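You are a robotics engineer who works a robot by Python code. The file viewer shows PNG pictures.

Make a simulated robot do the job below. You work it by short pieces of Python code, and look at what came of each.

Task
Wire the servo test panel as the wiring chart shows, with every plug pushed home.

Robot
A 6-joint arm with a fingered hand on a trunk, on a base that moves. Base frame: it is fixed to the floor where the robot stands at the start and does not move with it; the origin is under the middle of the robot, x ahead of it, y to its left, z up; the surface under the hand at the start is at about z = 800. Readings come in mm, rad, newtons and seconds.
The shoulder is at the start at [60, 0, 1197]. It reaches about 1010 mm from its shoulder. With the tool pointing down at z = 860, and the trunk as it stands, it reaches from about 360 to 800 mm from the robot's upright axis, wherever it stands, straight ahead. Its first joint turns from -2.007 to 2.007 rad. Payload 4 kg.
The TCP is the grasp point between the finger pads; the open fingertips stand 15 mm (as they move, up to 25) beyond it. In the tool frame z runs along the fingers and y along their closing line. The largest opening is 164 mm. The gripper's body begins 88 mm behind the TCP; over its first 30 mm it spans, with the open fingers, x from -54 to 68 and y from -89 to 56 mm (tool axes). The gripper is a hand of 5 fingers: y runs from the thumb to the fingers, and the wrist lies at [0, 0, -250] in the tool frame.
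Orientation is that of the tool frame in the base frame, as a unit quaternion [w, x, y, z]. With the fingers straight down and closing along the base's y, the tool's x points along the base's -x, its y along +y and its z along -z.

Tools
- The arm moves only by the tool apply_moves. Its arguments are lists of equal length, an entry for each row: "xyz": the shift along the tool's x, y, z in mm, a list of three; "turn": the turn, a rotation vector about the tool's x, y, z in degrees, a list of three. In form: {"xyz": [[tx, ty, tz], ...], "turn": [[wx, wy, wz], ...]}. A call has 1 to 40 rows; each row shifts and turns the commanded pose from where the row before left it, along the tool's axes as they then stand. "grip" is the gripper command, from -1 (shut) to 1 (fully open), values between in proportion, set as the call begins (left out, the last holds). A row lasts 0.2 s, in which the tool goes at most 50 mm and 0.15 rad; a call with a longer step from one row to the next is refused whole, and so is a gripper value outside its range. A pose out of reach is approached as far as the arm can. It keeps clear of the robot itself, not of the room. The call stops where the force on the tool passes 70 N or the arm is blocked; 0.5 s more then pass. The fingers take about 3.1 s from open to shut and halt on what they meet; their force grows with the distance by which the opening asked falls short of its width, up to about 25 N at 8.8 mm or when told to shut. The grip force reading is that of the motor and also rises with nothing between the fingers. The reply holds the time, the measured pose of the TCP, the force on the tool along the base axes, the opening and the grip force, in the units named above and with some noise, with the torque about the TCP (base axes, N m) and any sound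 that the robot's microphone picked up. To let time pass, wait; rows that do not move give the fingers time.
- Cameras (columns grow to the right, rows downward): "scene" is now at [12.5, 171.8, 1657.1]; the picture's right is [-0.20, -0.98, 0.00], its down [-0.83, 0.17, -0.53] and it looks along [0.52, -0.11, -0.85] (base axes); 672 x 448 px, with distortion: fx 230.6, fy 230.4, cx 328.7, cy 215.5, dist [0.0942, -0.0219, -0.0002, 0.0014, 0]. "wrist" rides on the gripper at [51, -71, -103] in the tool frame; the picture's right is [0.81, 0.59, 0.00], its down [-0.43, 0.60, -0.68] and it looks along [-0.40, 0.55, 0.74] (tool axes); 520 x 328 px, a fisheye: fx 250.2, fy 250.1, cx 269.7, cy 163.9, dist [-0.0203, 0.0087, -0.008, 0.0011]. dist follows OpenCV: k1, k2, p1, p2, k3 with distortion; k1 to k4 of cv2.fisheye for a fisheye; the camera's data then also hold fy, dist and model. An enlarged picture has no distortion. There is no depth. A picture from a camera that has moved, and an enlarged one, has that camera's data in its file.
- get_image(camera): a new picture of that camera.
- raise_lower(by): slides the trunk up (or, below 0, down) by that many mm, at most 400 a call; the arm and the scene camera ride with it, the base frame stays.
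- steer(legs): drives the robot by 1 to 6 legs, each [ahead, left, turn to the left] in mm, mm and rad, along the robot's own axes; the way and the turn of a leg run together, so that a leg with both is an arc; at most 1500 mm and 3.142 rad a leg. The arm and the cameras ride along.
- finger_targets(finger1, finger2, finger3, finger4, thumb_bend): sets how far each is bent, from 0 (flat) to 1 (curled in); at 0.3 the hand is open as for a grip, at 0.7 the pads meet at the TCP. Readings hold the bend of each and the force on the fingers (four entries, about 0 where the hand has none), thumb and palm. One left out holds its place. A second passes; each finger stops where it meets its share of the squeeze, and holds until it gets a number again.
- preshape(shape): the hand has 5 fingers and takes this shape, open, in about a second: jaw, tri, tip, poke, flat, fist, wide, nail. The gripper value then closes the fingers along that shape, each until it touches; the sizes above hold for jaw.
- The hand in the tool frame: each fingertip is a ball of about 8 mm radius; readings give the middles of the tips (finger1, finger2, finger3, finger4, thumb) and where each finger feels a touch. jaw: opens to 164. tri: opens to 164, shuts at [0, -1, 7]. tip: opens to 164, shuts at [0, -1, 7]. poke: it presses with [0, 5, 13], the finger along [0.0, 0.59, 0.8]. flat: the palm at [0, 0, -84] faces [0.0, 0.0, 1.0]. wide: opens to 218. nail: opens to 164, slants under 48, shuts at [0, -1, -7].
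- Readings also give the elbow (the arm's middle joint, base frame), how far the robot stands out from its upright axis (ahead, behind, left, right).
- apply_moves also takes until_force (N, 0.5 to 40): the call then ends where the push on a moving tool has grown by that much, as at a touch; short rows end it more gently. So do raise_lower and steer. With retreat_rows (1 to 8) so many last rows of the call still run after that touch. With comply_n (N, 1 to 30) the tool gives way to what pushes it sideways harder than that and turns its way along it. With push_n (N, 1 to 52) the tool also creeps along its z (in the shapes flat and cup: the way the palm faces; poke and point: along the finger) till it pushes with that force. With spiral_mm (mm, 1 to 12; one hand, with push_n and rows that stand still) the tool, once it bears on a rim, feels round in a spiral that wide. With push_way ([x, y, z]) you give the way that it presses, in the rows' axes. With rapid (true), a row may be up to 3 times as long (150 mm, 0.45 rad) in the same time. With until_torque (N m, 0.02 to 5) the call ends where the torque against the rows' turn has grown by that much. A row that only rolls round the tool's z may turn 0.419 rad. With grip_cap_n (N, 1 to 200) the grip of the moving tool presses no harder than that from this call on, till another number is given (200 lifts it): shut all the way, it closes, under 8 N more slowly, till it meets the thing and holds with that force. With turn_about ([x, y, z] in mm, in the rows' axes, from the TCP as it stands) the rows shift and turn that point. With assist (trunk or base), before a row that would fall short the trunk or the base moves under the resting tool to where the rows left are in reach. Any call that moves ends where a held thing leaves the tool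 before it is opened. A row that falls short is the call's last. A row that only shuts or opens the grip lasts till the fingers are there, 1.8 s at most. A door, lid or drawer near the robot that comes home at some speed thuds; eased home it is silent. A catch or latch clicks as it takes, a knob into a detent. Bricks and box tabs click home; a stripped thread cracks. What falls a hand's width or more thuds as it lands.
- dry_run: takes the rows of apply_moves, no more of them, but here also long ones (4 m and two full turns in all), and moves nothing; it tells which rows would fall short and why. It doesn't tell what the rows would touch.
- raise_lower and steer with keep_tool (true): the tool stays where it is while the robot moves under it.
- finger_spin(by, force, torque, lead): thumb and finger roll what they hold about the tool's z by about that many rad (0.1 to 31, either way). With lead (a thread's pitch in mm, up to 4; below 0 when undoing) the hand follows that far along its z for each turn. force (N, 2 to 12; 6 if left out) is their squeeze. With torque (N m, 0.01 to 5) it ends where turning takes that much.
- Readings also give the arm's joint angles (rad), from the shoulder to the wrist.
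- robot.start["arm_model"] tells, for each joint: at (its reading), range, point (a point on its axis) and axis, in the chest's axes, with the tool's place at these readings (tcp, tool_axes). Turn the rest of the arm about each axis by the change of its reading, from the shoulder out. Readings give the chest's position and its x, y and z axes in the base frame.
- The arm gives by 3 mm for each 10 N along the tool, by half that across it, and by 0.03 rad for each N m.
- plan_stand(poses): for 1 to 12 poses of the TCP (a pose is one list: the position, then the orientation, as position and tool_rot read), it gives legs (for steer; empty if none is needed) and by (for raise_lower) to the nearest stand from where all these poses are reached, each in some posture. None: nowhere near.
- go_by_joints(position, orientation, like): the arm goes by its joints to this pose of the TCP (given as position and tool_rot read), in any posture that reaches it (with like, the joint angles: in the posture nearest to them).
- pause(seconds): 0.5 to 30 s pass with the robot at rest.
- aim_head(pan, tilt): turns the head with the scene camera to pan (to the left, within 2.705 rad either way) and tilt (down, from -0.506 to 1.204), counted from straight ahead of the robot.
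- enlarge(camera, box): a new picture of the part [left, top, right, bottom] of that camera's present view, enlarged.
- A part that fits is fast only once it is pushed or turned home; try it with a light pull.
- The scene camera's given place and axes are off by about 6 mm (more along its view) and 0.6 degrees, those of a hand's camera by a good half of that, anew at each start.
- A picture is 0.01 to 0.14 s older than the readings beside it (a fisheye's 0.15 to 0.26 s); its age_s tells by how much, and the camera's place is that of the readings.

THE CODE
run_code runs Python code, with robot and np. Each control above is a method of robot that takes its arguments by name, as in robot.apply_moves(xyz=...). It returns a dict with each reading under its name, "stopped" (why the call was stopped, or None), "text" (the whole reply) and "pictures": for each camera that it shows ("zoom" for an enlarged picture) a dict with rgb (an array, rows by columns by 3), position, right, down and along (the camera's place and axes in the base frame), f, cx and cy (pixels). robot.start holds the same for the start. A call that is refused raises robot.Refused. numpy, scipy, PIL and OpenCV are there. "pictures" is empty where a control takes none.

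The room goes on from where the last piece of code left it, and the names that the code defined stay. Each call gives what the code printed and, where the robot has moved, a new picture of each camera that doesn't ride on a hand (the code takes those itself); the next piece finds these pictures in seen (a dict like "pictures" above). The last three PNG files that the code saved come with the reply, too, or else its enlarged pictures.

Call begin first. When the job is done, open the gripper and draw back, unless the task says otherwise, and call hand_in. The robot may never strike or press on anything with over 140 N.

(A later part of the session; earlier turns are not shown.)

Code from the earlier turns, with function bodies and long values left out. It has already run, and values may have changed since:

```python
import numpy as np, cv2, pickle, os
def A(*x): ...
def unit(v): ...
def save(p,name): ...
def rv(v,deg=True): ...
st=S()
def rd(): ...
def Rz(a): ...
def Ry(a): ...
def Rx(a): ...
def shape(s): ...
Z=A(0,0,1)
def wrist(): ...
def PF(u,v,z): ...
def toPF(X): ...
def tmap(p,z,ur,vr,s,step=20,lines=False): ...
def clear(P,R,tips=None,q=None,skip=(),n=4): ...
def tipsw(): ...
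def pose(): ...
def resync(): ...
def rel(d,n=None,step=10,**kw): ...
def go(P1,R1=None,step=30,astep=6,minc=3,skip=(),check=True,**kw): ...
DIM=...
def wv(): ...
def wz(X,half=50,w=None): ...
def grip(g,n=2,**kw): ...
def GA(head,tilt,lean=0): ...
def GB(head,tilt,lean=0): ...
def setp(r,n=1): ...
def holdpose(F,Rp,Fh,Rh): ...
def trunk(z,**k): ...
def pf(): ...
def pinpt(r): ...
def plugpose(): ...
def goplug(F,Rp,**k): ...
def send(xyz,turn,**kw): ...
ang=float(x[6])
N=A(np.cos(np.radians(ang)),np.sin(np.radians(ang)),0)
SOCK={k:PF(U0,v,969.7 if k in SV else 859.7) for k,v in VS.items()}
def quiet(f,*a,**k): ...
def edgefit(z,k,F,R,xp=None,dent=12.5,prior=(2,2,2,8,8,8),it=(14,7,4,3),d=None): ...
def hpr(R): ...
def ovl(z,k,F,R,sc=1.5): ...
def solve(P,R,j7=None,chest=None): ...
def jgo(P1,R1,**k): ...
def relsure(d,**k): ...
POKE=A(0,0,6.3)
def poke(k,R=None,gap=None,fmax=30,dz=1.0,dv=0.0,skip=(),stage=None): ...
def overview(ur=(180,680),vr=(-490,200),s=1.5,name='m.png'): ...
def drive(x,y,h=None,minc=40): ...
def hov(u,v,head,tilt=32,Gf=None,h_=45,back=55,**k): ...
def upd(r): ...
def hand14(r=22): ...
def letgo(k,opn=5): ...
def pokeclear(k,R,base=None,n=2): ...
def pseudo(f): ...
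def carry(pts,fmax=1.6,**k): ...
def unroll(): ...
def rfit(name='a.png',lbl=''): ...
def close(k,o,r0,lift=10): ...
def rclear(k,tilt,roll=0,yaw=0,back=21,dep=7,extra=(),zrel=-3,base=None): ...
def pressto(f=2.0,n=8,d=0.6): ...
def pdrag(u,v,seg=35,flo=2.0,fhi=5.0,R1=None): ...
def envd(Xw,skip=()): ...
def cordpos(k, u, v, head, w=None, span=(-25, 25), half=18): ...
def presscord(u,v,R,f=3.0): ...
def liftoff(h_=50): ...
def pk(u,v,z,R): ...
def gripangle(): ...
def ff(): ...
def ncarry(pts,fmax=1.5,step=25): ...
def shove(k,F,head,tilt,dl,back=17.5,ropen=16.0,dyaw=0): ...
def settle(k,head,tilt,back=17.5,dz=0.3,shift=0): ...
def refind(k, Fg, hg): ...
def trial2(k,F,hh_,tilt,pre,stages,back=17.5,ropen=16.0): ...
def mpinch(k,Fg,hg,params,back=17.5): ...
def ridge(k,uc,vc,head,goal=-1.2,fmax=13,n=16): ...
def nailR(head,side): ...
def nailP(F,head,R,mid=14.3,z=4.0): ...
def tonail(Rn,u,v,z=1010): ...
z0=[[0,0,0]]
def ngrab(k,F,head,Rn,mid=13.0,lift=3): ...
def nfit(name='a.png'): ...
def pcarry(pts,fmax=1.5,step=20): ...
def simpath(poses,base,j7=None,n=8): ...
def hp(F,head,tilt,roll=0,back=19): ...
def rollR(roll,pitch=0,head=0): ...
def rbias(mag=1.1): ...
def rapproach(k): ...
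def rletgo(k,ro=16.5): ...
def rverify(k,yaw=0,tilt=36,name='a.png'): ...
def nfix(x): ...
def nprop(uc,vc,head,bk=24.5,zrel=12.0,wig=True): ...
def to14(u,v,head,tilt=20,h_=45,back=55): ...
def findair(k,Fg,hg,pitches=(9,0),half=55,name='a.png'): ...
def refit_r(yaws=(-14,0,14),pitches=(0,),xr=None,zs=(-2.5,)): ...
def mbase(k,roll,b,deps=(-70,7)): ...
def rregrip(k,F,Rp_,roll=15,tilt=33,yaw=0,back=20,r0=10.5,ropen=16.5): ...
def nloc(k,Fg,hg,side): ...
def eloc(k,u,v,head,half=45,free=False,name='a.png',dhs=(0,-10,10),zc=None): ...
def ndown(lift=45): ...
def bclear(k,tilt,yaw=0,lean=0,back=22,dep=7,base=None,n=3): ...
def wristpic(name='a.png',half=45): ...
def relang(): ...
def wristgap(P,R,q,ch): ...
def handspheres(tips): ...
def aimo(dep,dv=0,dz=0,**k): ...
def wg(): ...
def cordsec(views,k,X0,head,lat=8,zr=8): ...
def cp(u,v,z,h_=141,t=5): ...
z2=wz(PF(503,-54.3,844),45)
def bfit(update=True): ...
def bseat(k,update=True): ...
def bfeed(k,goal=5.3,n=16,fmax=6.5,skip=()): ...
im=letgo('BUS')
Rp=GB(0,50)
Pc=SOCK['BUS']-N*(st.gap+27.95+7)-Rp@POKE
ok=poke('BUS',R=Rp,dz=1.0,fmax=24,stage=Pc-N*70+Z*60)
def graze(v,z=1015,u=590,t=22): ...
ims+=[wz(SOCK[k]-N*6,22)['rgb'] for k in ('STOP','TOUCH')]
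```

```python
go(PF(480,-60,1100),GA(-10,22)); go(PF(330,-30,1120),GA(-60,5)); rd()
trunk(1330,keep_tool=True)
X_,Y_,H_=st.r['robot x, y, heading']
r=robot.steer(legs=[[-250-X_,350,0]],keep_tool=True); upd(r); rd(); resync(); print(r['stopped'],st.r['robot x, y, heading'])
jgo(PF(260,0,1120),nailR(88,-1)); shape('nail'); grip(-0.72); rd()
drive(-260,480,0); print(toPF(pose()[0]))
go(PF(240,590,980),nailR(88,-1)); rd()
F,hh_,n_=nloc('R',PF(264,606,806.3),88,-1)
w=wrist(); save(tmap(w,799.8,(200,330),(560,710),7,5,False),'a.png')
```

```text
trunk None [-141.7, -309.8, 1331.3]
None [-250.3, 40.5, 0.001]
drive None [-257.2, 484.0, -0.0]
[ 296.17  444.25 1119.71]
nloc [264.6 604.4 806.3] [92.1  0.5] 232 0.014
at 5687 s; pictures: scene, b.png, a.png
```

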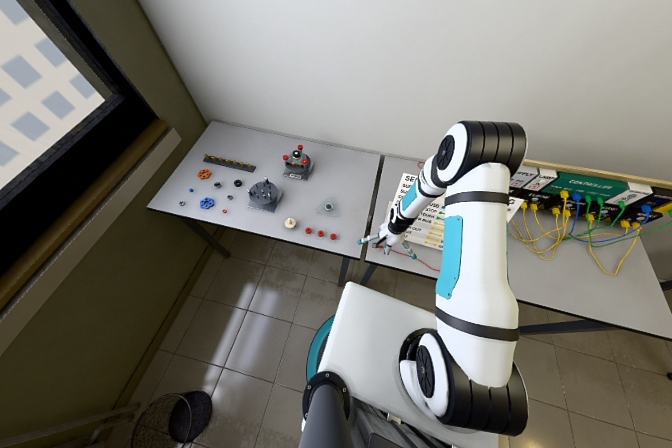

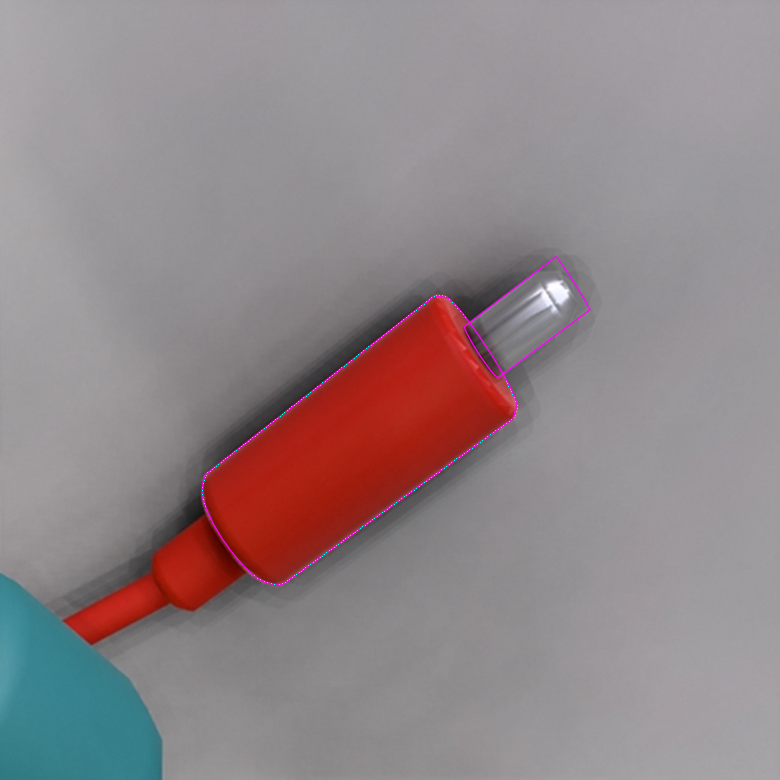

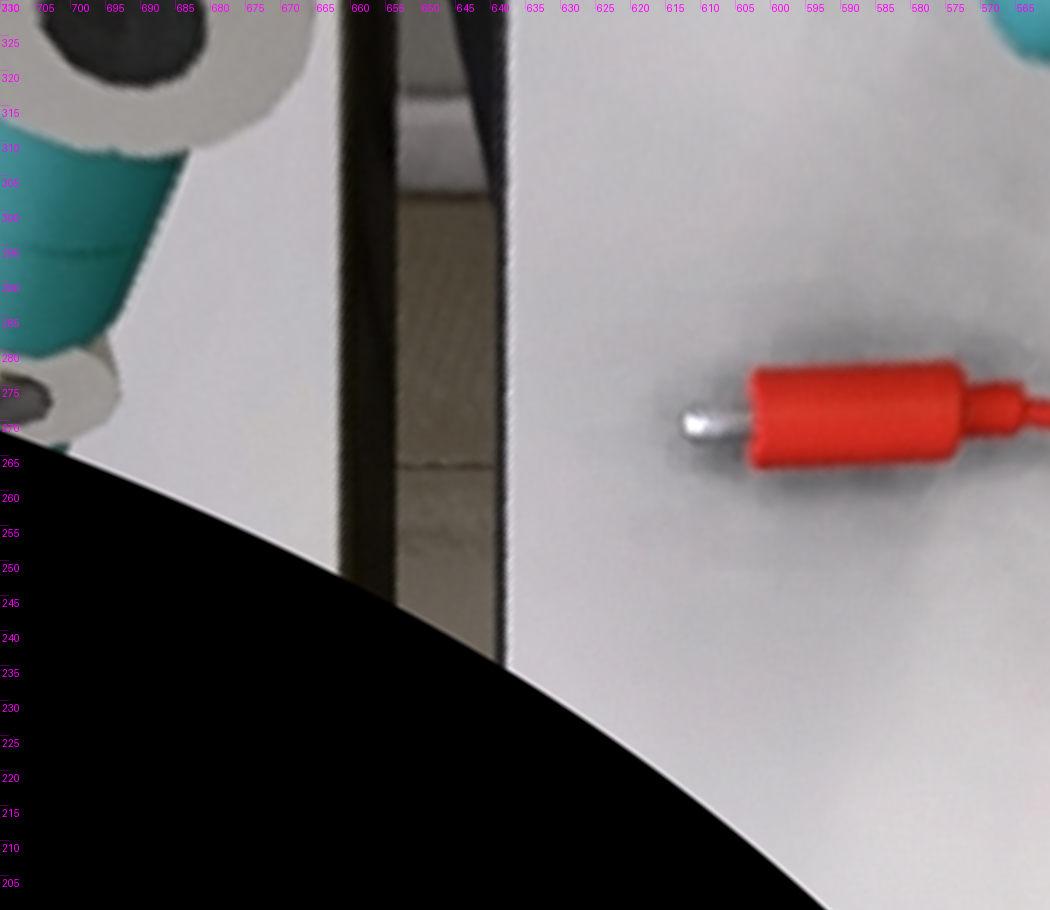

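```python
for b in ([-130,450,1400],[-130,-290,1335]):
  for tilt,back,roll in ((26,15,0),(26,17,0),(30,15,0),(30,17,10),(34,19,10)):
    print(b,tilt,back,roll,rclear('MAIN',tilt,roll,0,back,dep=6.5,zrel=0,base=b))
for dep in (-60,-40,-27):
    print(dep,rclear('MAIN',28,10,0,16,dep=dep,zrel=0,base=[-130,450,1400]))
print(DIM['R'])
```

```text
[-130, 450, 1400] 26 15 0 (1.1, [(1.4, 'upper', 'f5l0'), (33.4, 'board', 'f5l0'), (34.2, 'lower', 'f1l2')])
[-130, 450, 1400] 26 17 0 (1.1, [(3.4, 'upper', 'f5l0'), (35.1, 'lower', 'f1l2'), (35.4, 'board', 'f5l0')])
[-130, 450, 1400] 30 15 0 (1.12, [(4.8, 'upper', 'f5l0'), (34.2, 'lower', 'f1l2'), (36.8, 'board', 'f5l0')])
[-130, 450, 1400] 30 17 10 (0.92, [(6.8, 'upper', 'f5l0'), (33.3, 'lower', 'f1l2'), (36.6, 'lamp', 'f1l0')])
[-130, 450, 1400] 34 19 10 (0.93, [(12.3, 'upper', 'f5l0'), (30.8, 'chart', 'neck'), (34.3, 'lower', 'f1l2')])
[-130, -290, 1335] 26 15 0 (0.64, [(1.4, 'upper', 'f5l0'), (33.4, 'board', 'f5l0'), (34.2, 'lower', 'f1l2')])
[-130, -290, 1335] 26 17 0 (0.65, [(3.4, 'upper', 'f5l0'), (35.1, 'lower', 'f1l2'), (35.4, 'board', 'f5l0')])
[-130, -290, 1335] 30 15 0 (0.75, [(4.8, 'upper', 'f5l0'), (34.2, 'lower', 'f1l2'), (36.8, 'board', 'f5l0')])
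[-130, -290, 1335] 30 17 10 (0.82, [(6.8, 'upper', 'f5l0'), (33.3, 'lower', 'f1l2'), (36.6, 'lamp', 'f1l0')])
[-130, -290, 1335] 34 19 10 (1.0, [(12.3, 'upper', 'f5l0'), (30.8, 'chart', 'neck'), (34.3, 'lower', 'f1l2')])
-60 (0.94, [(-12.0, 'chart', 'palm'), (70.6, 'upper', 'f5l0'), (84.5, 'lower', 'f1l2')])
-40 (0.94, [(-2.4, 'chart', 'palm'), (50.6, 'upper', 'f5l0'), (66.6, 'lower', 'f1l2')])
-27 (0.93, [(8.7, 'chart', 'palm'), (37.6, 'upper', 'f5l0'), (55.6, 'lower', 'f1l2')])
{'L': 28.23, 'W': 13.07, 'H': 13.07, 'Lm': 9.5, 'Wm': 5.5, 'Hm': 5.5, 'round': True}
at 5687 s; pictures: none, as the robot has not moved
```

```python
Rn=nailR(hh_,-1)
ok=ngrab('R',F,hh_,Rn,mid=12.5); print(ok)
nfit(name=None)
ok=ok and pcarry([(255,560,880,92),(245,440,1000,92),(245,300,1120,92)])
if ok:
    trunk(1450,keep_tool=True)
    r=robot.steer(legs=[[0,-280,0]],keep_tool=True); upd(r); rd(); resync()
    ok=pcarry([(270,170,1220,92),(290,90,1260,60),(290,30,1255,0)])
z=overview(ur=(170,560),vr=(-200,500),s=1.7)
```

```text
nail None [np.float64(10.7), np.float64(6.3), np.float64(7.1), np.float64(9.6), np.float64(7.6)] 12.8 [0.0, 2.3, 1.7, 0.0, 3.9, 0.0] [None, [8.1, 6.3, -7.6], [-7.4, 5.2, -7.4], None, [1.1, -7.5, -9.1]]
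True
nfit [11.5 -0.1 -5.1] [90.6  3.7] 66 0.025
(255, 560, 880, 92)  [ 0.  -0.1 -0.1] [2.7, 1.7, 4.3] [ 0.2 -0.4]
(245, 440, 1000, 92)  [ 0.2 -0.2  0. ] [2.0, 2.2, 4.4] [ 0.4 -0.4]
(245, 300, 1120, 92)  [ 0.  -0.4 -0.4] [2.5, 2.4, 4.7] [ 0.7 -0.7]
trunk None [-258.8, 484.9, 1448.6]
(270, 170, 1220, 92)  [ 0.1 -0.1  0. ] [2.1, 2.2, 4.4] [ 0.7 -0.3]
(290, 90, 1260, 60)  [-0.2 -0.1  0. ] [2.1, 1.9, 3.9] [0.8 0.1]
(290, 30, 1255, 0)  [-0.1 -0.2 -0.1] [2.3, 2.3, 4.5] [0.7 1.1]
at 5722 s; pictures: scene, m.png
```

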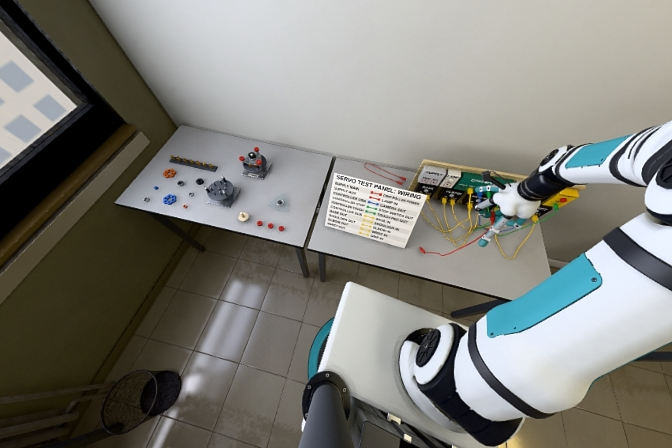

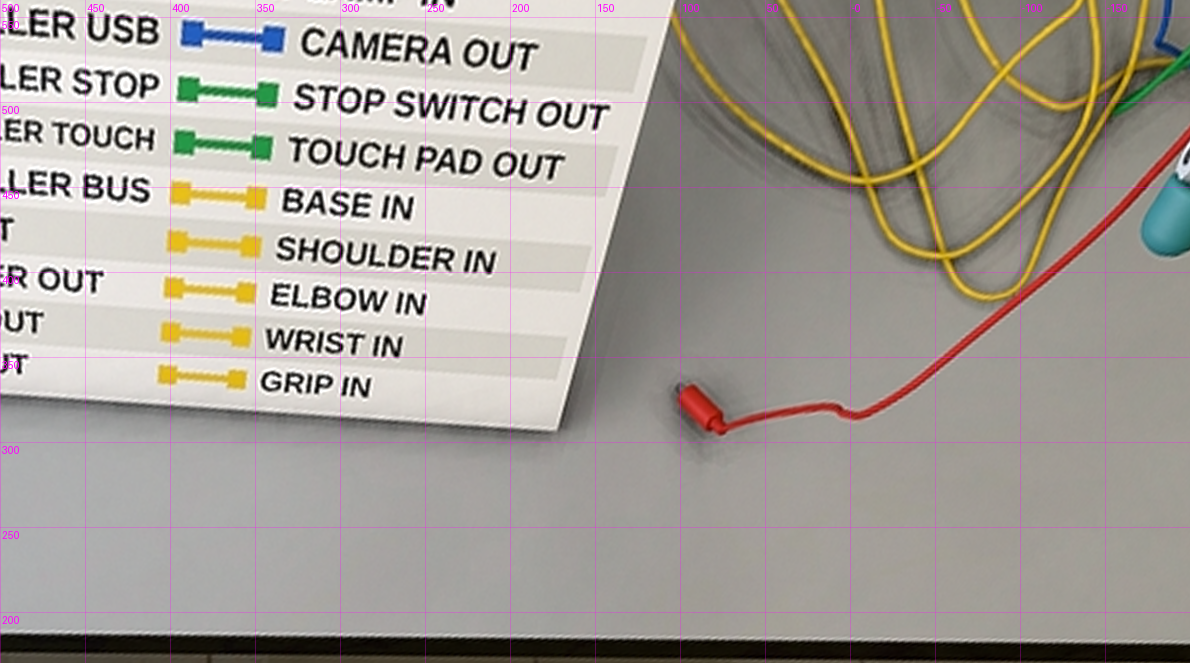

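```python
r=robot.steer(legs=[[0,-180,0]],keep_tool=True); upd(r); rd(); resync()
ok=pcarry([(285,-90,1215,-30),(280,-220,1130,-60)])
r=robot.steer(legs=[[60,-150,0]],keep_tool=True); upd(r); rd(); resync(); trunk(1300,keep_tool=True); print(st.r['robot x, y, heading'])
ok=ok and pcarry([(275,-340,1010,-90),(272,-430,890,-90),(270,-470,840,-90)])
nfit(name=None)
zz=wz(PF(270,-478,800),80); save(tmap(zz,799.8,(200,330),(-530,-420),8,5,False),'a.png')
z=overview(ur=(170,460),vr=(-520,150),s=1.7)
```

```text
(285, -90, 1215, -30)  [ 0.2 -0.1 -0.5] [2.2, 2.0, 4.3] [0.6 1.8]
(280, -220, 1130, -60)  [ 0.2  0.5 -0.1] [1.8, 2.2, 3.9] [0.5 2.2]
trunk None [-198.6, -129.3, 1298.5]
[-201.9, -126.5, -0.007]
(275, -340, 1010, -90)  [ 0.3  0.3 -0.2] [2.1, 1.9, 3.9] [0.5 2.8]
(272, -430, 890, -90)  [-0.3  0.5 -0. ] [1.9, 2.1, 3.9] [0.4 2.6]
(270, -470, 840, -90)  [-0.1 -0.1 -0. ] [2.1, 1.8, 4.0] [0.4 2.6]
nfit [12.  -1.1 -7.3] [-89.9  -5.6] 61 0.031
at 5748 s; pictures: scene, a.png, m.png
```

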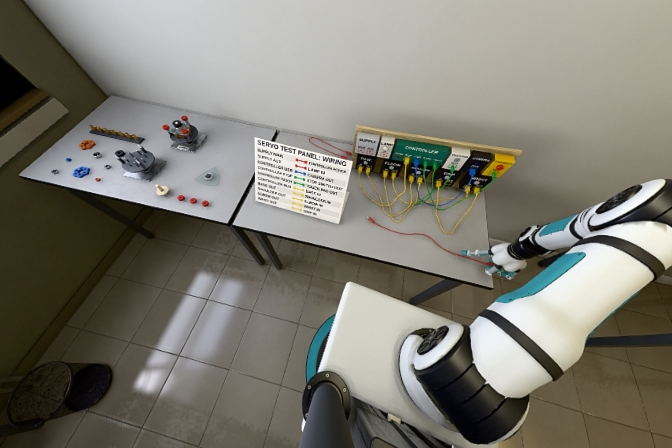

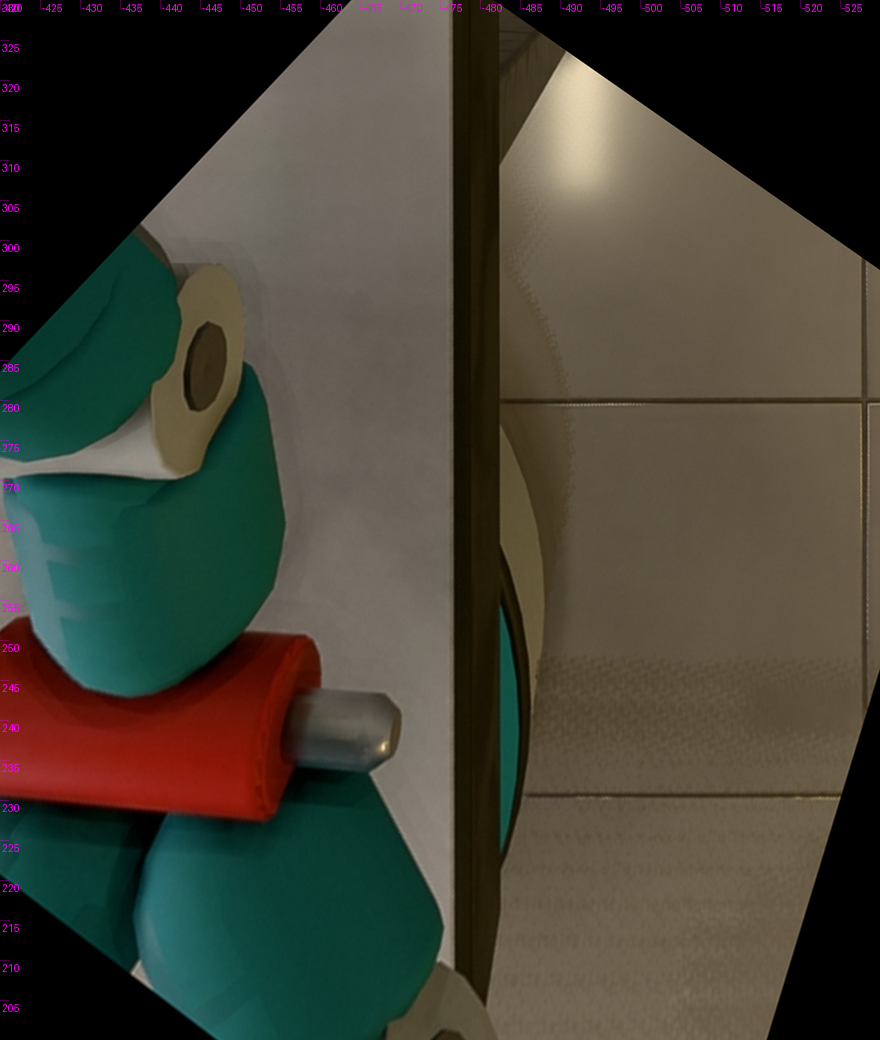

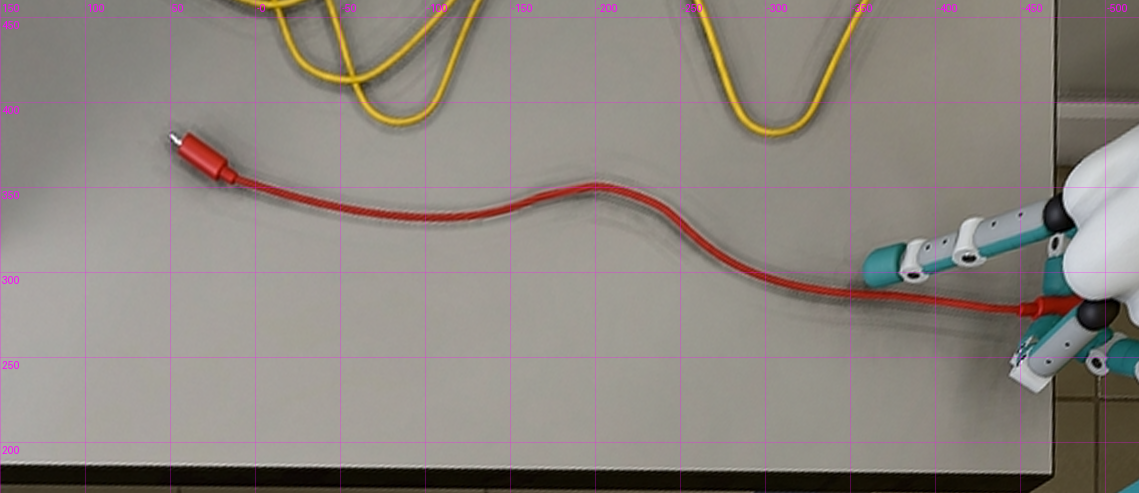

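```python
nfix(12.0)
ok=pcarry([(268,-518,822,-91)],step=8)
quiet(goplug,PF(268,-503,816),Rz(ang-91),step=4,minc=-20); rd()
r=quiet(rel,-Z*14,step=1.5,until_force=1.5); rd(); print(r['stopped'],np.round(toPF(plugpose()[0]),1),st.r['mean force'],st.r['finger forces'])
send(z0*2,z0*2,grip=-0.78,grip_cap_n=200); rd()
zz=wz(PF(268,-492,805),55); relsure(Z*8,step=3); grip(-0.66); relsure(Z*40,step=10); rd()
z2=wz(PF(268,-492,805),55); save(np.hstack([zz['rgb'],z2['rgb']]),'b.png')
```

```text
Traceback (most recent call last):
  File "code592", line 2, in <module>
    ok=pcarry([(268,-518,822,-91)],step=8)
  File "code419", line 3, in pcarry
    r=quiet(goplug,PF(u,v,z),Rz(ang+hh_),step=step,astep=5); rd(); f=toPF(st.r['mean force'])
  File "code62", line 5, in quiet
    with contextlib.redirect_stdout(b): r=f(*a,**k)
                                          ~^^^^^^^^
Exception: path bad {'q': array([ 0.62,  1.16,  0.  ,  1.5 , -0.11,  0.44,  2.5 ]), 'margin': 0.45, 'err': 0.0, 'dq': 0.05, 'clear': (-3.1, 'table', 'f4l2')}
at 5748 s; pictures: none, as the robot has not moved
```

```python
print(np.round(toPF(pose()[1][:,2]),3),st.r['fingertips'])
st.Rh=nailR(-90,-1).T@Rz(ang-90)
ok=pcarry([(269,-480,838,-90),(268,-518,825,-91)],step=8)
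nfit(); print(np.round(toPF(plugpose()[0]),1),[np.round(toPF(t)[2],1) for t in tipsw()])
```

```text
[ 0.01 -0.07 -1.  ] [[94.1, -30.7, 3.1], [6.9, 11.0, -8.5], [-8.7, 10.9, -8.0], [-97.0, -32.2, 2.2], [0.3, -14.5, -7.5]]
(269, -480, 838, -90)  [ 0.2  0.1 -0.3] [1.7, 2.1, 3.8] [0.5 2.4]
(268, -518, 825, -91)  [-0.3 -0.2 -0.2] [1.5, 2.2, 3.7] [0.5 2.4]
nfit [12.2 -1.1 -6.8] [-91.   -2.2] 62 0.029
[ 267.6 -517.9  824.4] [np.float64(814.3), np.float64(825.9), np.float64(826.1), np.float64(815.6), np.float64(825.1)]
at 5752 s; pictures: scene, a.png
```

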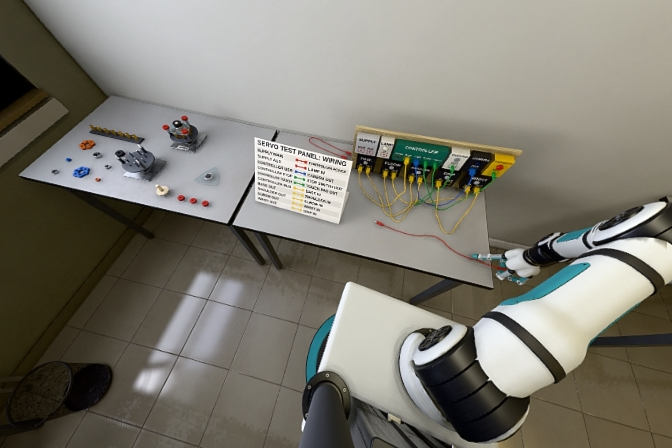

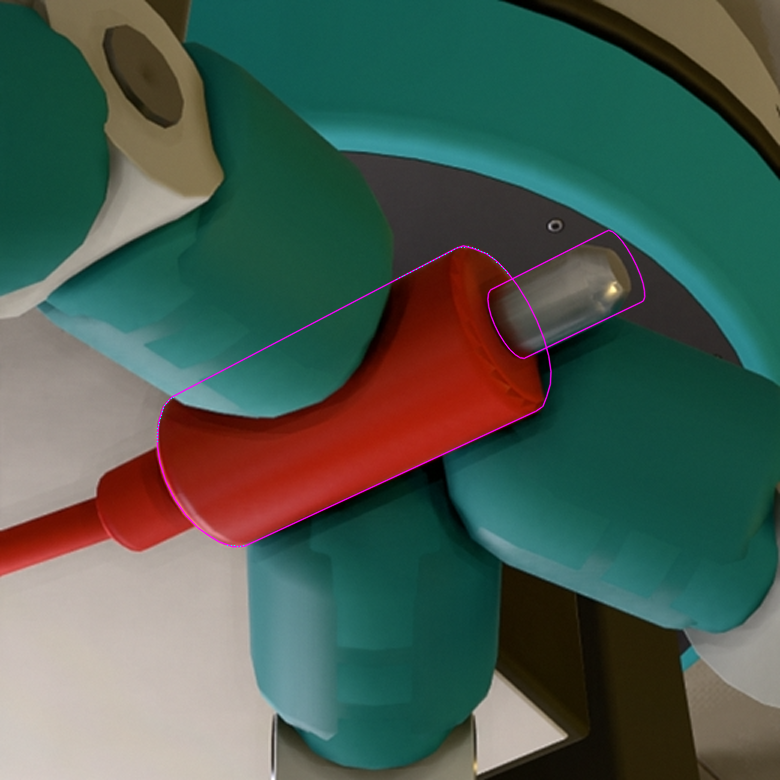

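```python
st.Rh=nailR(-90,-1).T@Rz(ang-90); st.Fh=A([12.0,-1.5,-7.0])
quiet(goplug,PF(268,-503,816),Rz(ang-91)@Ry(9),step=4,astep=3,minc=-20); rd(); print([np.round(toPF(t)[2],1) for t in tipsw()])
r=quiet(rel,-Z*14,step=1.5,until_force=1.2); rd(); print(r['stopped'],np.round(toPF(plugpose()[0]),1),st.r['mean force'],st.r['finger forces'])
zz=wz(PF(268,-492,805),55); save(zz['rgb'],'b.png')
```

```text
[np.float64(793.2), np.float64(817.9), np.float64(820.6), np.float64(824.1), np.float64(818.0)]
stopped in row 10: the force on the tool changed by as much as was asked; the commanded pose now lies on the row's line, as far along as the tool got [ 269.1 -503.2  802.2] [-0.23, -0.02, 0.26] [0.0, 2.2, 1.9, 0.0, 3.9, 0.0]
at 5757 s; pictures: scene, b.png
```

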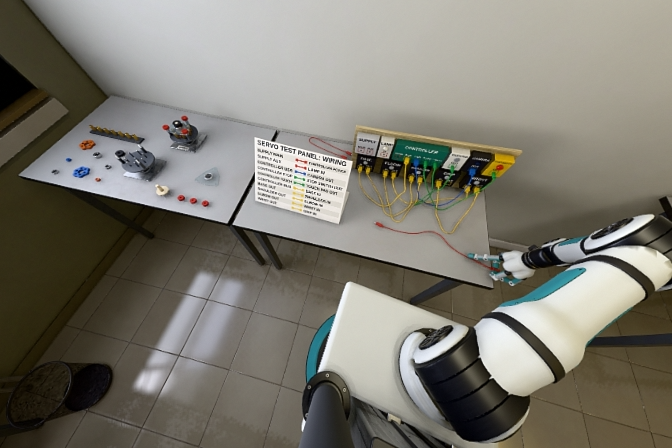

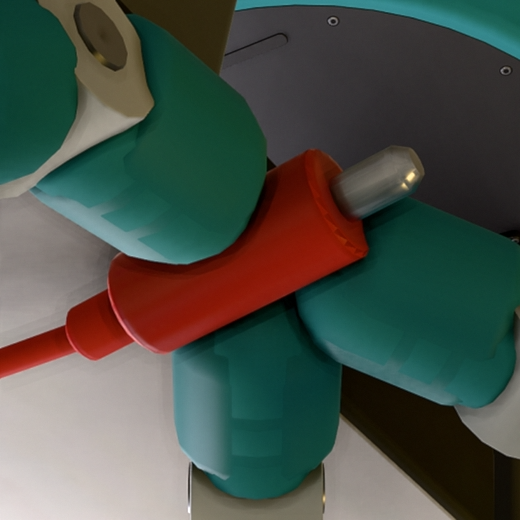

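```python
send(z0*2,z0*2,grip=-0.78,grip_cap_n=200); rd()
zz=wz(PF(268,-492,805),55); relsure(Z*8,step=3); grip(-0.66); relsure(Z*40,step=10); rd()
z2=wz(PF(268,-492,805),55); save(np.hstack([zz['rgb'],z2['rgb']]),'b.png')
F1,R1=findair('R',PF(268,-502,802),-91,pitches=(9,20,0))
```

```text
air [ 267.8 -504.2  797.3] [-103.7   17.2] 164 0.028
at 5763 s; pictures: scene, b.png, a.png
```

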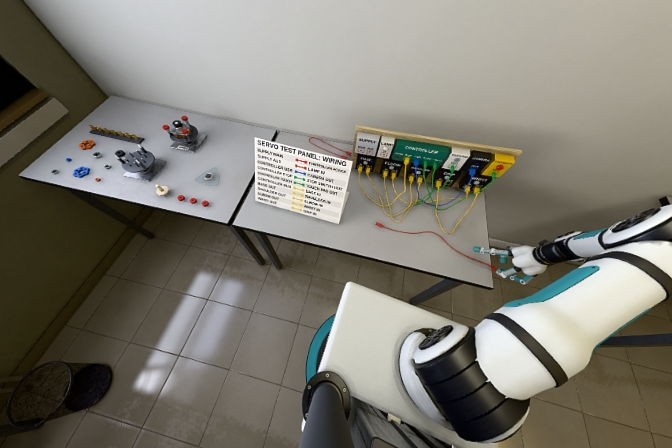

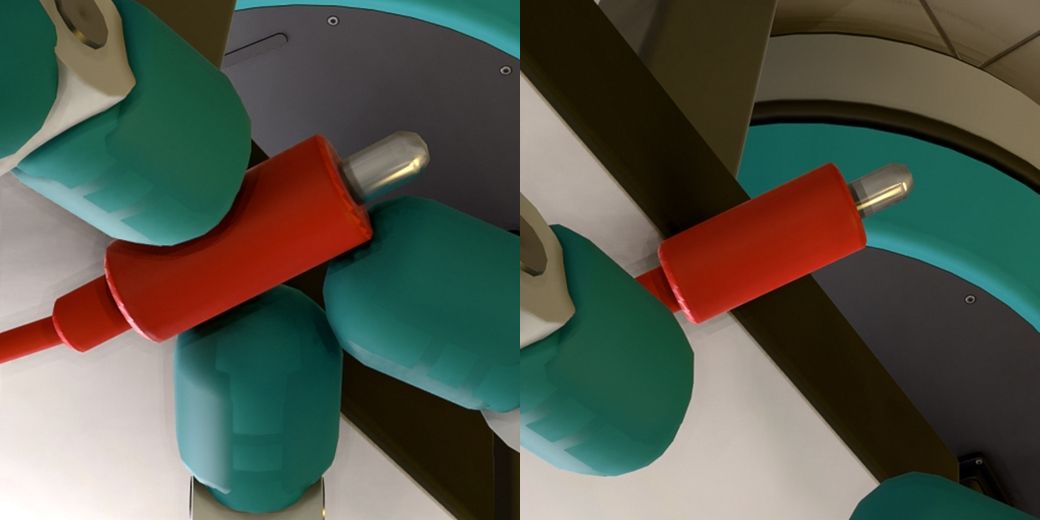

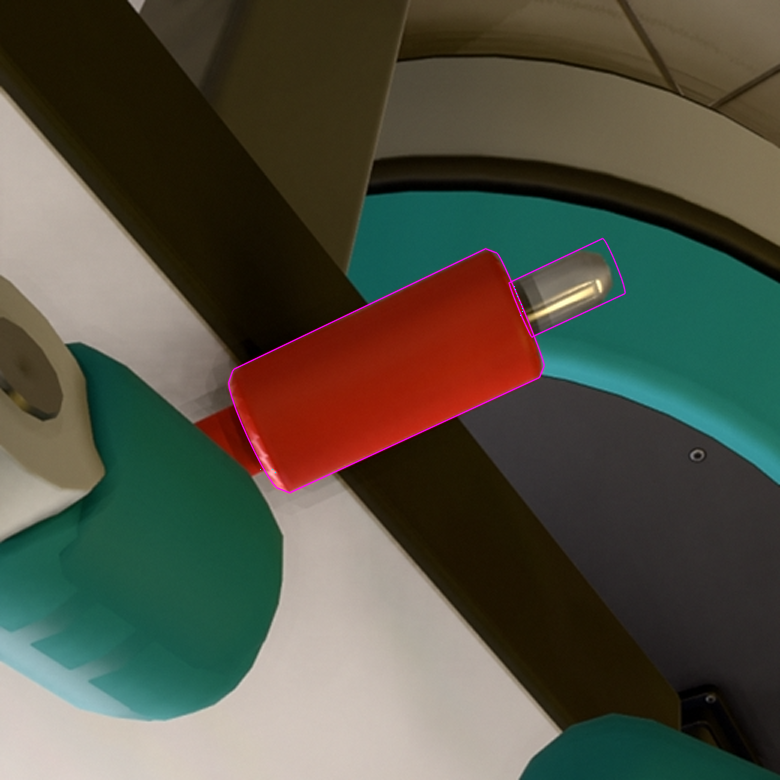

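```python
go(PF(290,-440,980),pose()[1]); hand14(17)
jgo(PF(290,-420,950),GA(-103,18)); rd()
X_,Y_,H_=st.r['robot x, y, heading']
r=robot.steer(legs=[[-170-X_,-400-Y_,0]],keep_tool=True); upd(r); rd(); resync(); print(st.r['robot x, y, heading'])
hov(268,-503,-103,tilt=18,h_=35,back=50)
F1,R1=findair('R',PF(268,-503,799),-103,pitches=(15,8,25))
print(st.r['joint angles'])
```

```text
[-167.4, -406.7, -0.012]
air [ 267.1 -502.5  795.6] [-106.1   18.3] 230 0.027
[-0.157, 0.958, 0.0, 1.925, -0.752, 0.452, -0.588]
at 5793 s; pictures: scene, a.png
```

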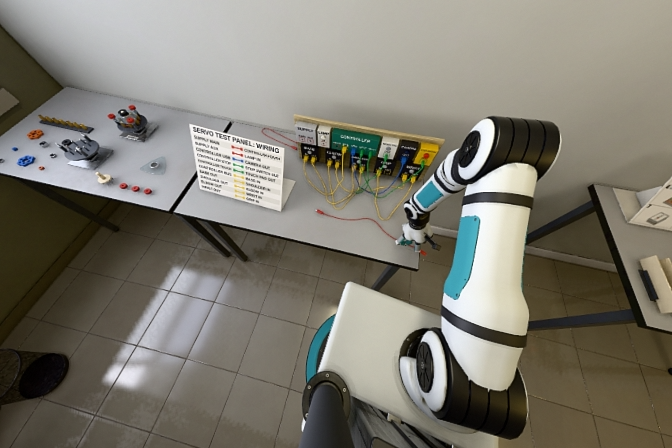

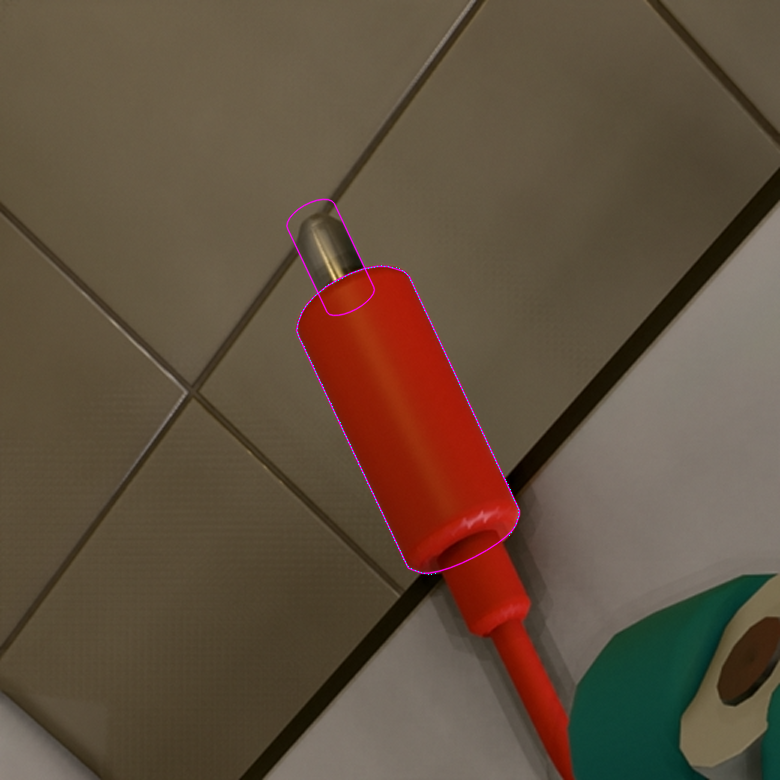

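```python
def airdown2(k,F_,R_,back=17,rt=36,lean=0,ropen=16.5,zt=0.3):
    e=hpr(R_); Rg=rv(R_[:,0]*lean)@GA(e[0],rt-e[1]); G=F_-R_[:,0]*back
    setp(ropen); Pg=G-Rg@pinpt(13.0)
    go(Pg+Z*28,Rg); quiet(go,Pg+Z*7,Rg,step=4,check=False,until_force=2.5); rd()
    for it in range(3):
        z=wz(F_-R_[:,0]*14,55); F1,R1,inf=edgefit(z,k,F_,R_,prior=(3,3,3,0.01,5,5)); P,R=pose()
        Rr=R1@Rx(lean); d=Rr.T@(F1-(P+R@pinpt(13.0)))
        print('pre',np.round(d,1),np.round(hpr(R1)[:2],1),inf['n'],pf(),st.r['mean force'])
        if inf['n']<80 or np.linalg.norm(F1-F_)>7: save(ovl(z,k,F1,R1),'a.png'); return None
        F_,R_=F1,R1
        if it==2: break
        quiet(rel,Rr@A([d[0]-back,d[1]-0.4,d[2]-zt]),step=1.0,until_force=1.5); rd()
    save(ovl(z,k,F1,R1),'a.png'); return F1,R1
print(pseudo(unroll)); print(pseudo(rv))
o=airdown2('R',F1,R1,back=16.5,rt=37,lean=-12,zt=-0.5)
```

```text
pose ()0 unpack_s =>P, R R st .Rh @ =>Rp_ hpr Rp_ ()1 =>e, R .T Rz ang e 0 [] + ()1 Ry e 1 [] ()1 @ @ st =>Rh ret None
  Rot .from_rotvec deg to_bool JF np .radians v ()1 ()1 .as_matrix|self ()0 ret  v ()1 .as_matrix|self ()0 ret 
pre [19.1  2.1 -5.3] [-105.5   19.6] 228 (0.1, 0.0) [0.0, 0.04, -0.3]
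pre [16.3  0.1 -0.2] [-105.3   20.5] 233 (0.0, 0.0) [0.48, 0.3, -0.2]
pre [16.8  0.3 -0.3] [-105.3   20.2] 228 (0.0, 0.0) [-0.01, 0.25, -0.34]
at 5800 s; pictures: scene, a.png
```

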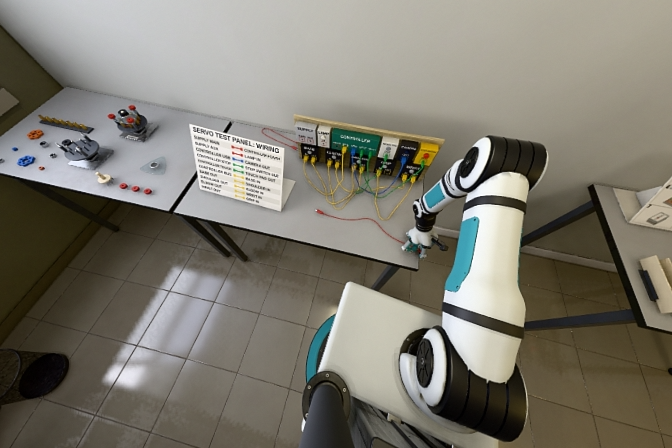

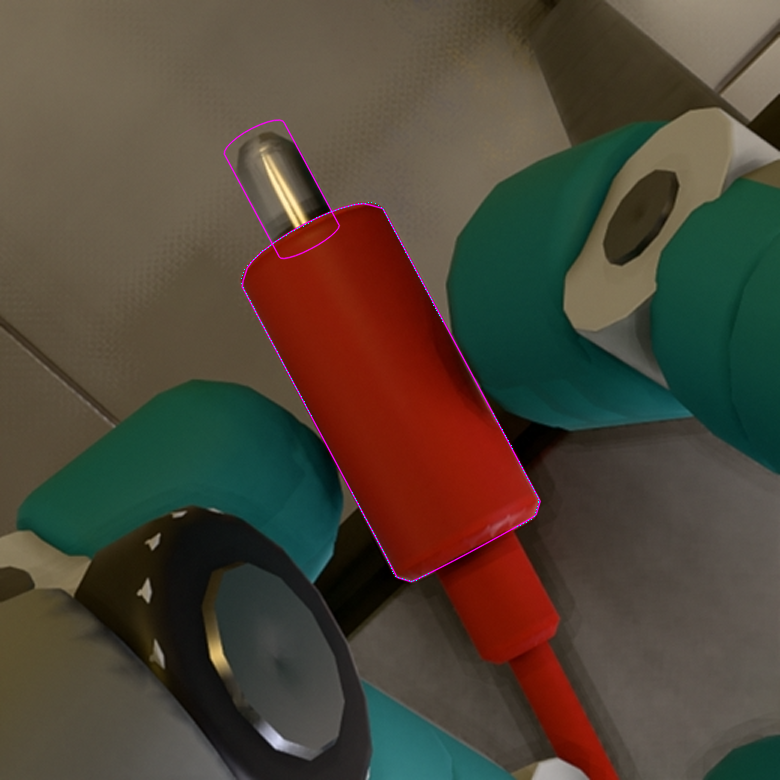

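```python
ok=close('R',o,10.2,lift=12); print(ok,gripangle())
P,R=pose(); print(np.round(st.Rh,2))
```

```text
closed (6.9, 6.7) 0.0  plug [ 267.1 -502.6  804.7] [-108.3   27.3] rel [17.4  0.2 -0.8] n 149 (6.2, 6.3) x 11.5 -11.8
True [-4.0, 3.0]
[[ 0.   -0.98  0.22]
 [-0.69 -0.16 -0.7 ]
 [ 0.72 -0.15 -0.67]]
at 5803 s; pictures: scene, a.png
```

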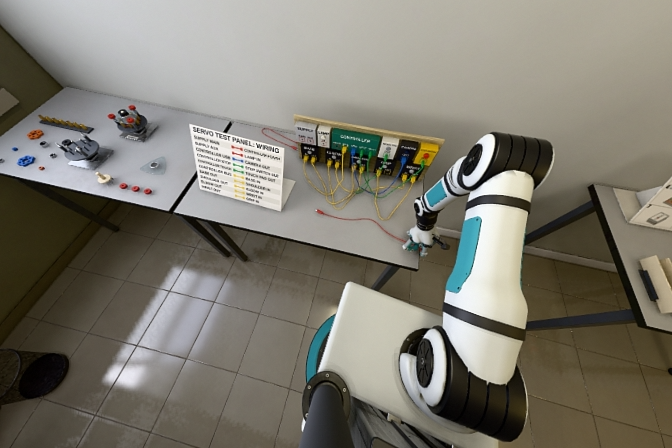

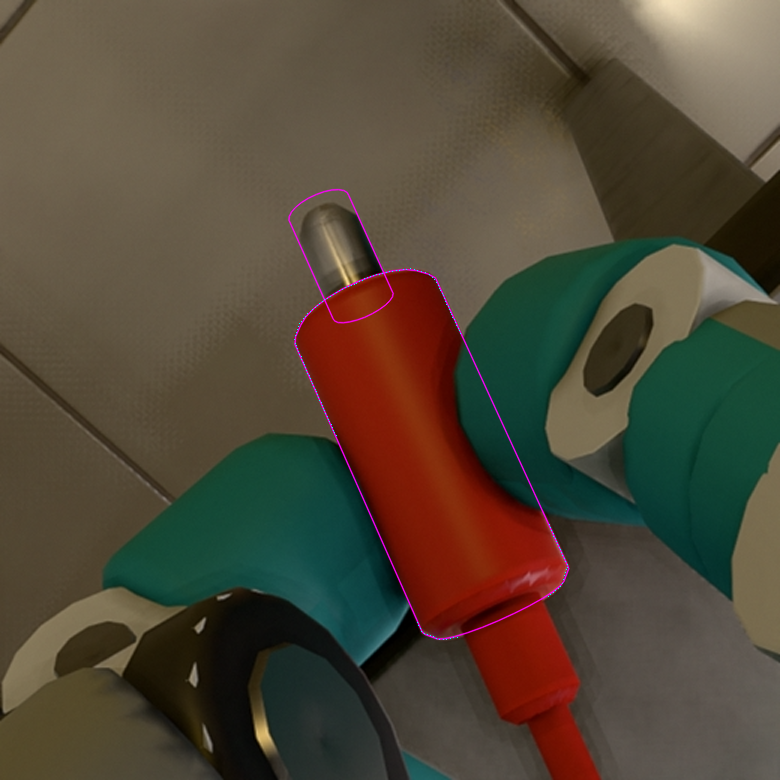

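```python
def handroll():
    P,R=pose(); a=R@st.Rh[:,0]; y=-R[:,0]; y=unit(y-a*(y@a)); y0=unit(np.cross(Z,a))
    return round(float(np.degrees(np.arctan2(np.cross(y0,y)@a,y0@y))),1)
def rtof(): return round(float(np.degrees(np.arcsin(st.Rh[2,0]))),1)
print(handroll(),rtof())
quiet(goplug,PF(272,-485,860),rollR(12,18,-105),step=10); rd(); rfit(None); print(handroll(),rtof())
ok=carry([(290,-400,920,-92,8),(310,-280,980,-75,0)])
trunk(1335,keep_tool=True)
X_,Y_,H_=st.r['robot x, y, heading']
r=robot.steer(legs=[[-135-X_,-290-Y_,0]],keep_tool=True); upd(r); rd(); resync(); print(st.r['robot x, y, heading'],pf())
ok=ok and carry([(350,-140,1020,-50,0),(440,-20,1020,-22,0),(510,40,995,-5,0)])
rfit(); print(handroll(),rtof(),gripangle(),st.r['joint angles'])
z=overview(ur=(170,660),vr=(-350,250),s=1.8)
```

```text
-12.8 46.2
 plug [ 271.9 -485.2  859.6] [-105.1   17.5] rel [17.5  0.5 -1.1] n 152 (6.2, 6.2) x 11.5 -11.8
-0.9 45.7
(290, -400, 920, -92, 8) F [-0.2  0.  -0.3] (6.1, 6.2)
(310, -280, 980, -75, 0) F [ 0.2  0.1 -0.3] (6.2, 6.2)
trunk None [-172.4, -404.3, 1332.0]
[-140.7, -289.3, -0.014] (6.1, 6.1)
(350, -140, 1020, -50, 0) F [-0.3  0.2  0. ] (6.1, 6.1)
(440, -20, 1020, -22, 0) F [-0.1  0.   0. ] (5.9, 6.1)
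(510, 40, 995, -5, 0) F [-0.2  0.3  0. ] (6.1, 6.2)
 plug [509.7  40.1 995.6] [-5.1 -1.3] rel [17.5  0.6 -1.1] n 153 (6.1, 6.2) x 11.5 -11.8
-0.8 44.4 [11.0, -1.0] [-0.798, 0.927, 0.0, 1.716, -1.796, 0.539, -0.724]
at 5827 s; pictures: scene, a.png, m.png
```

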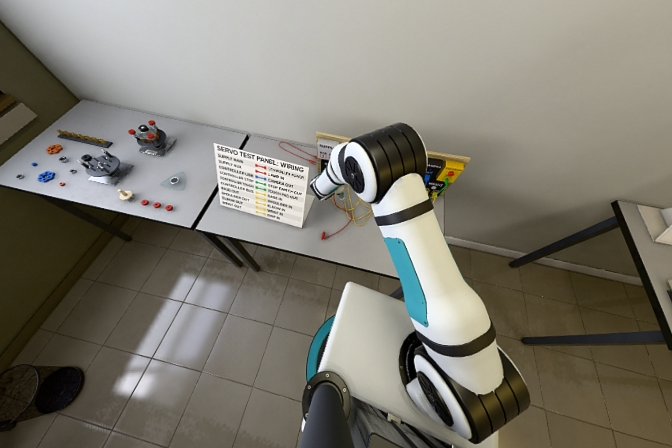

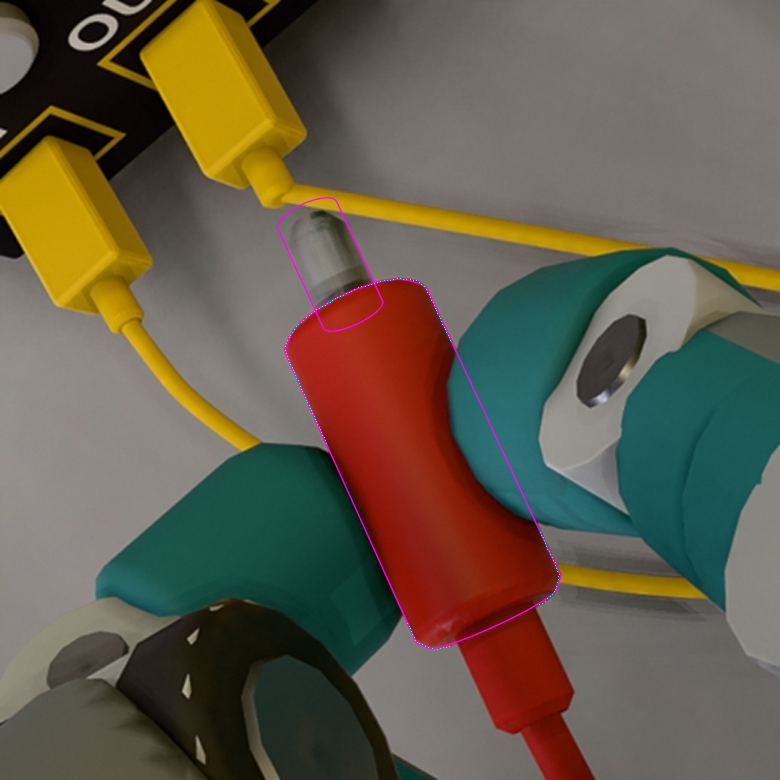

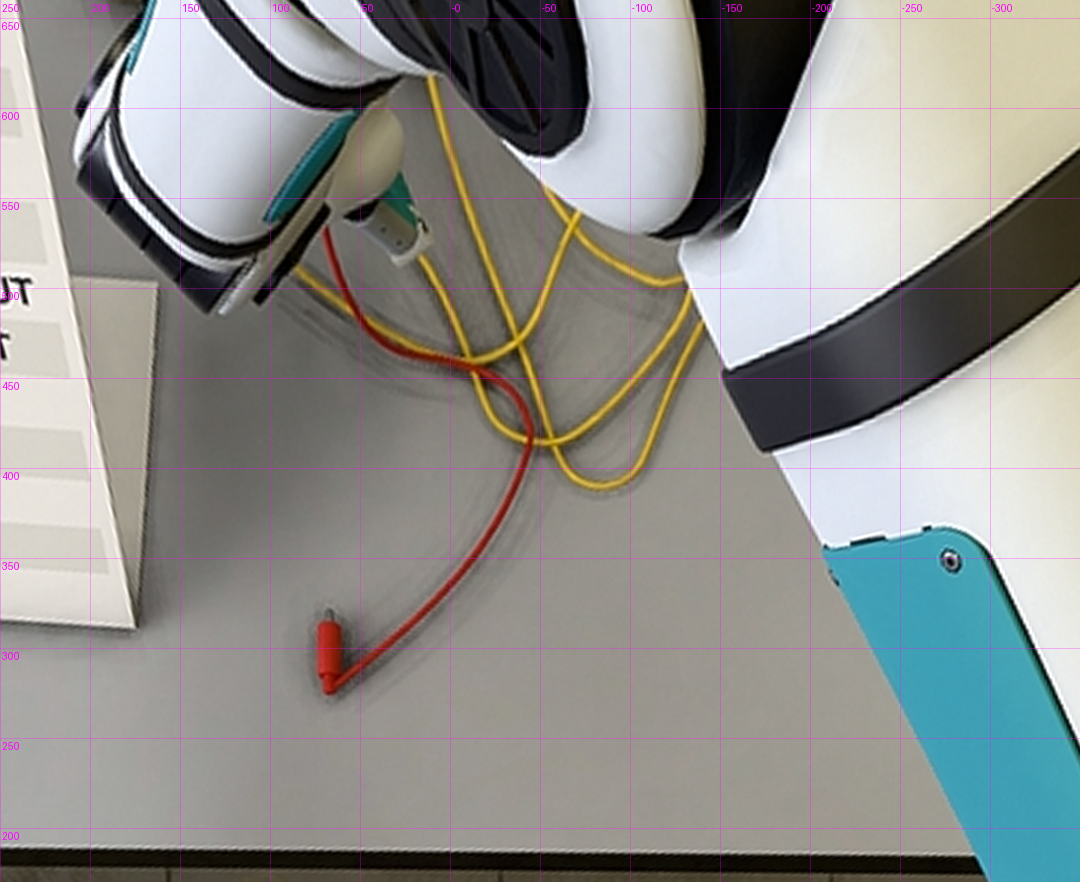

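```python
q0=A(st.r['joint angles'])
for roll in (10,20,28,36):
    out=[]
    for dep in (-60,-27,-11,0,7):
        P,R=holdpose(SOCK['MAIN']+N*(dep-9.5),rollR(roll),st.Fh,st.Rh); m,q=solve(P,R)
        out.append((dep,round(m,2),np.round(q[4:],1),clear(P,R,None,q)[0]))
    print(roll); [print('  ',o_) for o_ in out]
```

```text
10
   (-60, 1.04, array([-1.8,  0.4, -0.7]), (-17.5, 'chart', 'palm'))
   (-27, 1.07, array([-1.6,  0.3, -0.9]), (-2.8, 'chart', 'palm'))
   (-11, 1.08, array([-1.5,  0.3, -1. ]), (1.1, 'chart', 'neck'))
   (0, 1.08, array([-1.5,  0.3, -1.1]), (6.2, 'chart', 'neck'))
   (7, 1.09, array([-1.4,  0.3, -1.2]), (10.6, 'chart', 'neck'))
20
   (-60, 0.56, array([-2.3,  0.3, -0.1]), (-9.2, 'chart', 'palm'))
   (-27, 0.66, array([-2.2,  0.3, -0.3]), (4.6, 'chart', 'palm'))
   (-11, 0.74, array([-2.1,  0.2, -0.4]), (15.5, 'chart', 'palm'))
   (0, 0.81, array([-2.1,  0.2, -0.4]), (18.4, 'upper', 'f4l2'))
   (7, 0.86, array([-2. ,  0.2, -0.5]), (11.4, 'upper', 'f4l2'))
28
   (-60, 0.13, array([-2.7,  0.4,  0.4]), (-3.4, 'chart', 'f3l0'))
   (-27, 0.13, array([-2.7,  0.3,  0.3]), (10.2, 'chart', 'palm'))
   (-11, 0.14, array([-2.7,  0.3,  0.3]), (20.6, 'chart', 'palm'))
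   (0, 0.16, array([-2.7,  0.2,  0.3]), (18.4, 'upper', 'f4l2'))
   (7, 0.16, array([-2.7,  0.2,  0.3]), (11.4, 'upper', 'f4l2'))
36
   (-60, -0.17, array([-3. ,  0.5,  0.7]), (-0.7, 'chart', 'f3l0'))
   (-27, -0.22, array([-3.1,  0.4,  0.7]), (17.0, 'chart', 'palm'))
   (-11, -0.25, array([-3.1,  0.4,  0.8]), (26.0, 'chart', 'palm'))
   (0, -0.27, array([-3.1,  0.3,  0.8]), (18.4, 'upper', 'f4l2'))
   (7, -0.28, array([3.1, 0.3, 0.8]), (11.4, 'upper', 'f4l2'))
at 5827 s; pictures: none, as the robot has not moved
```

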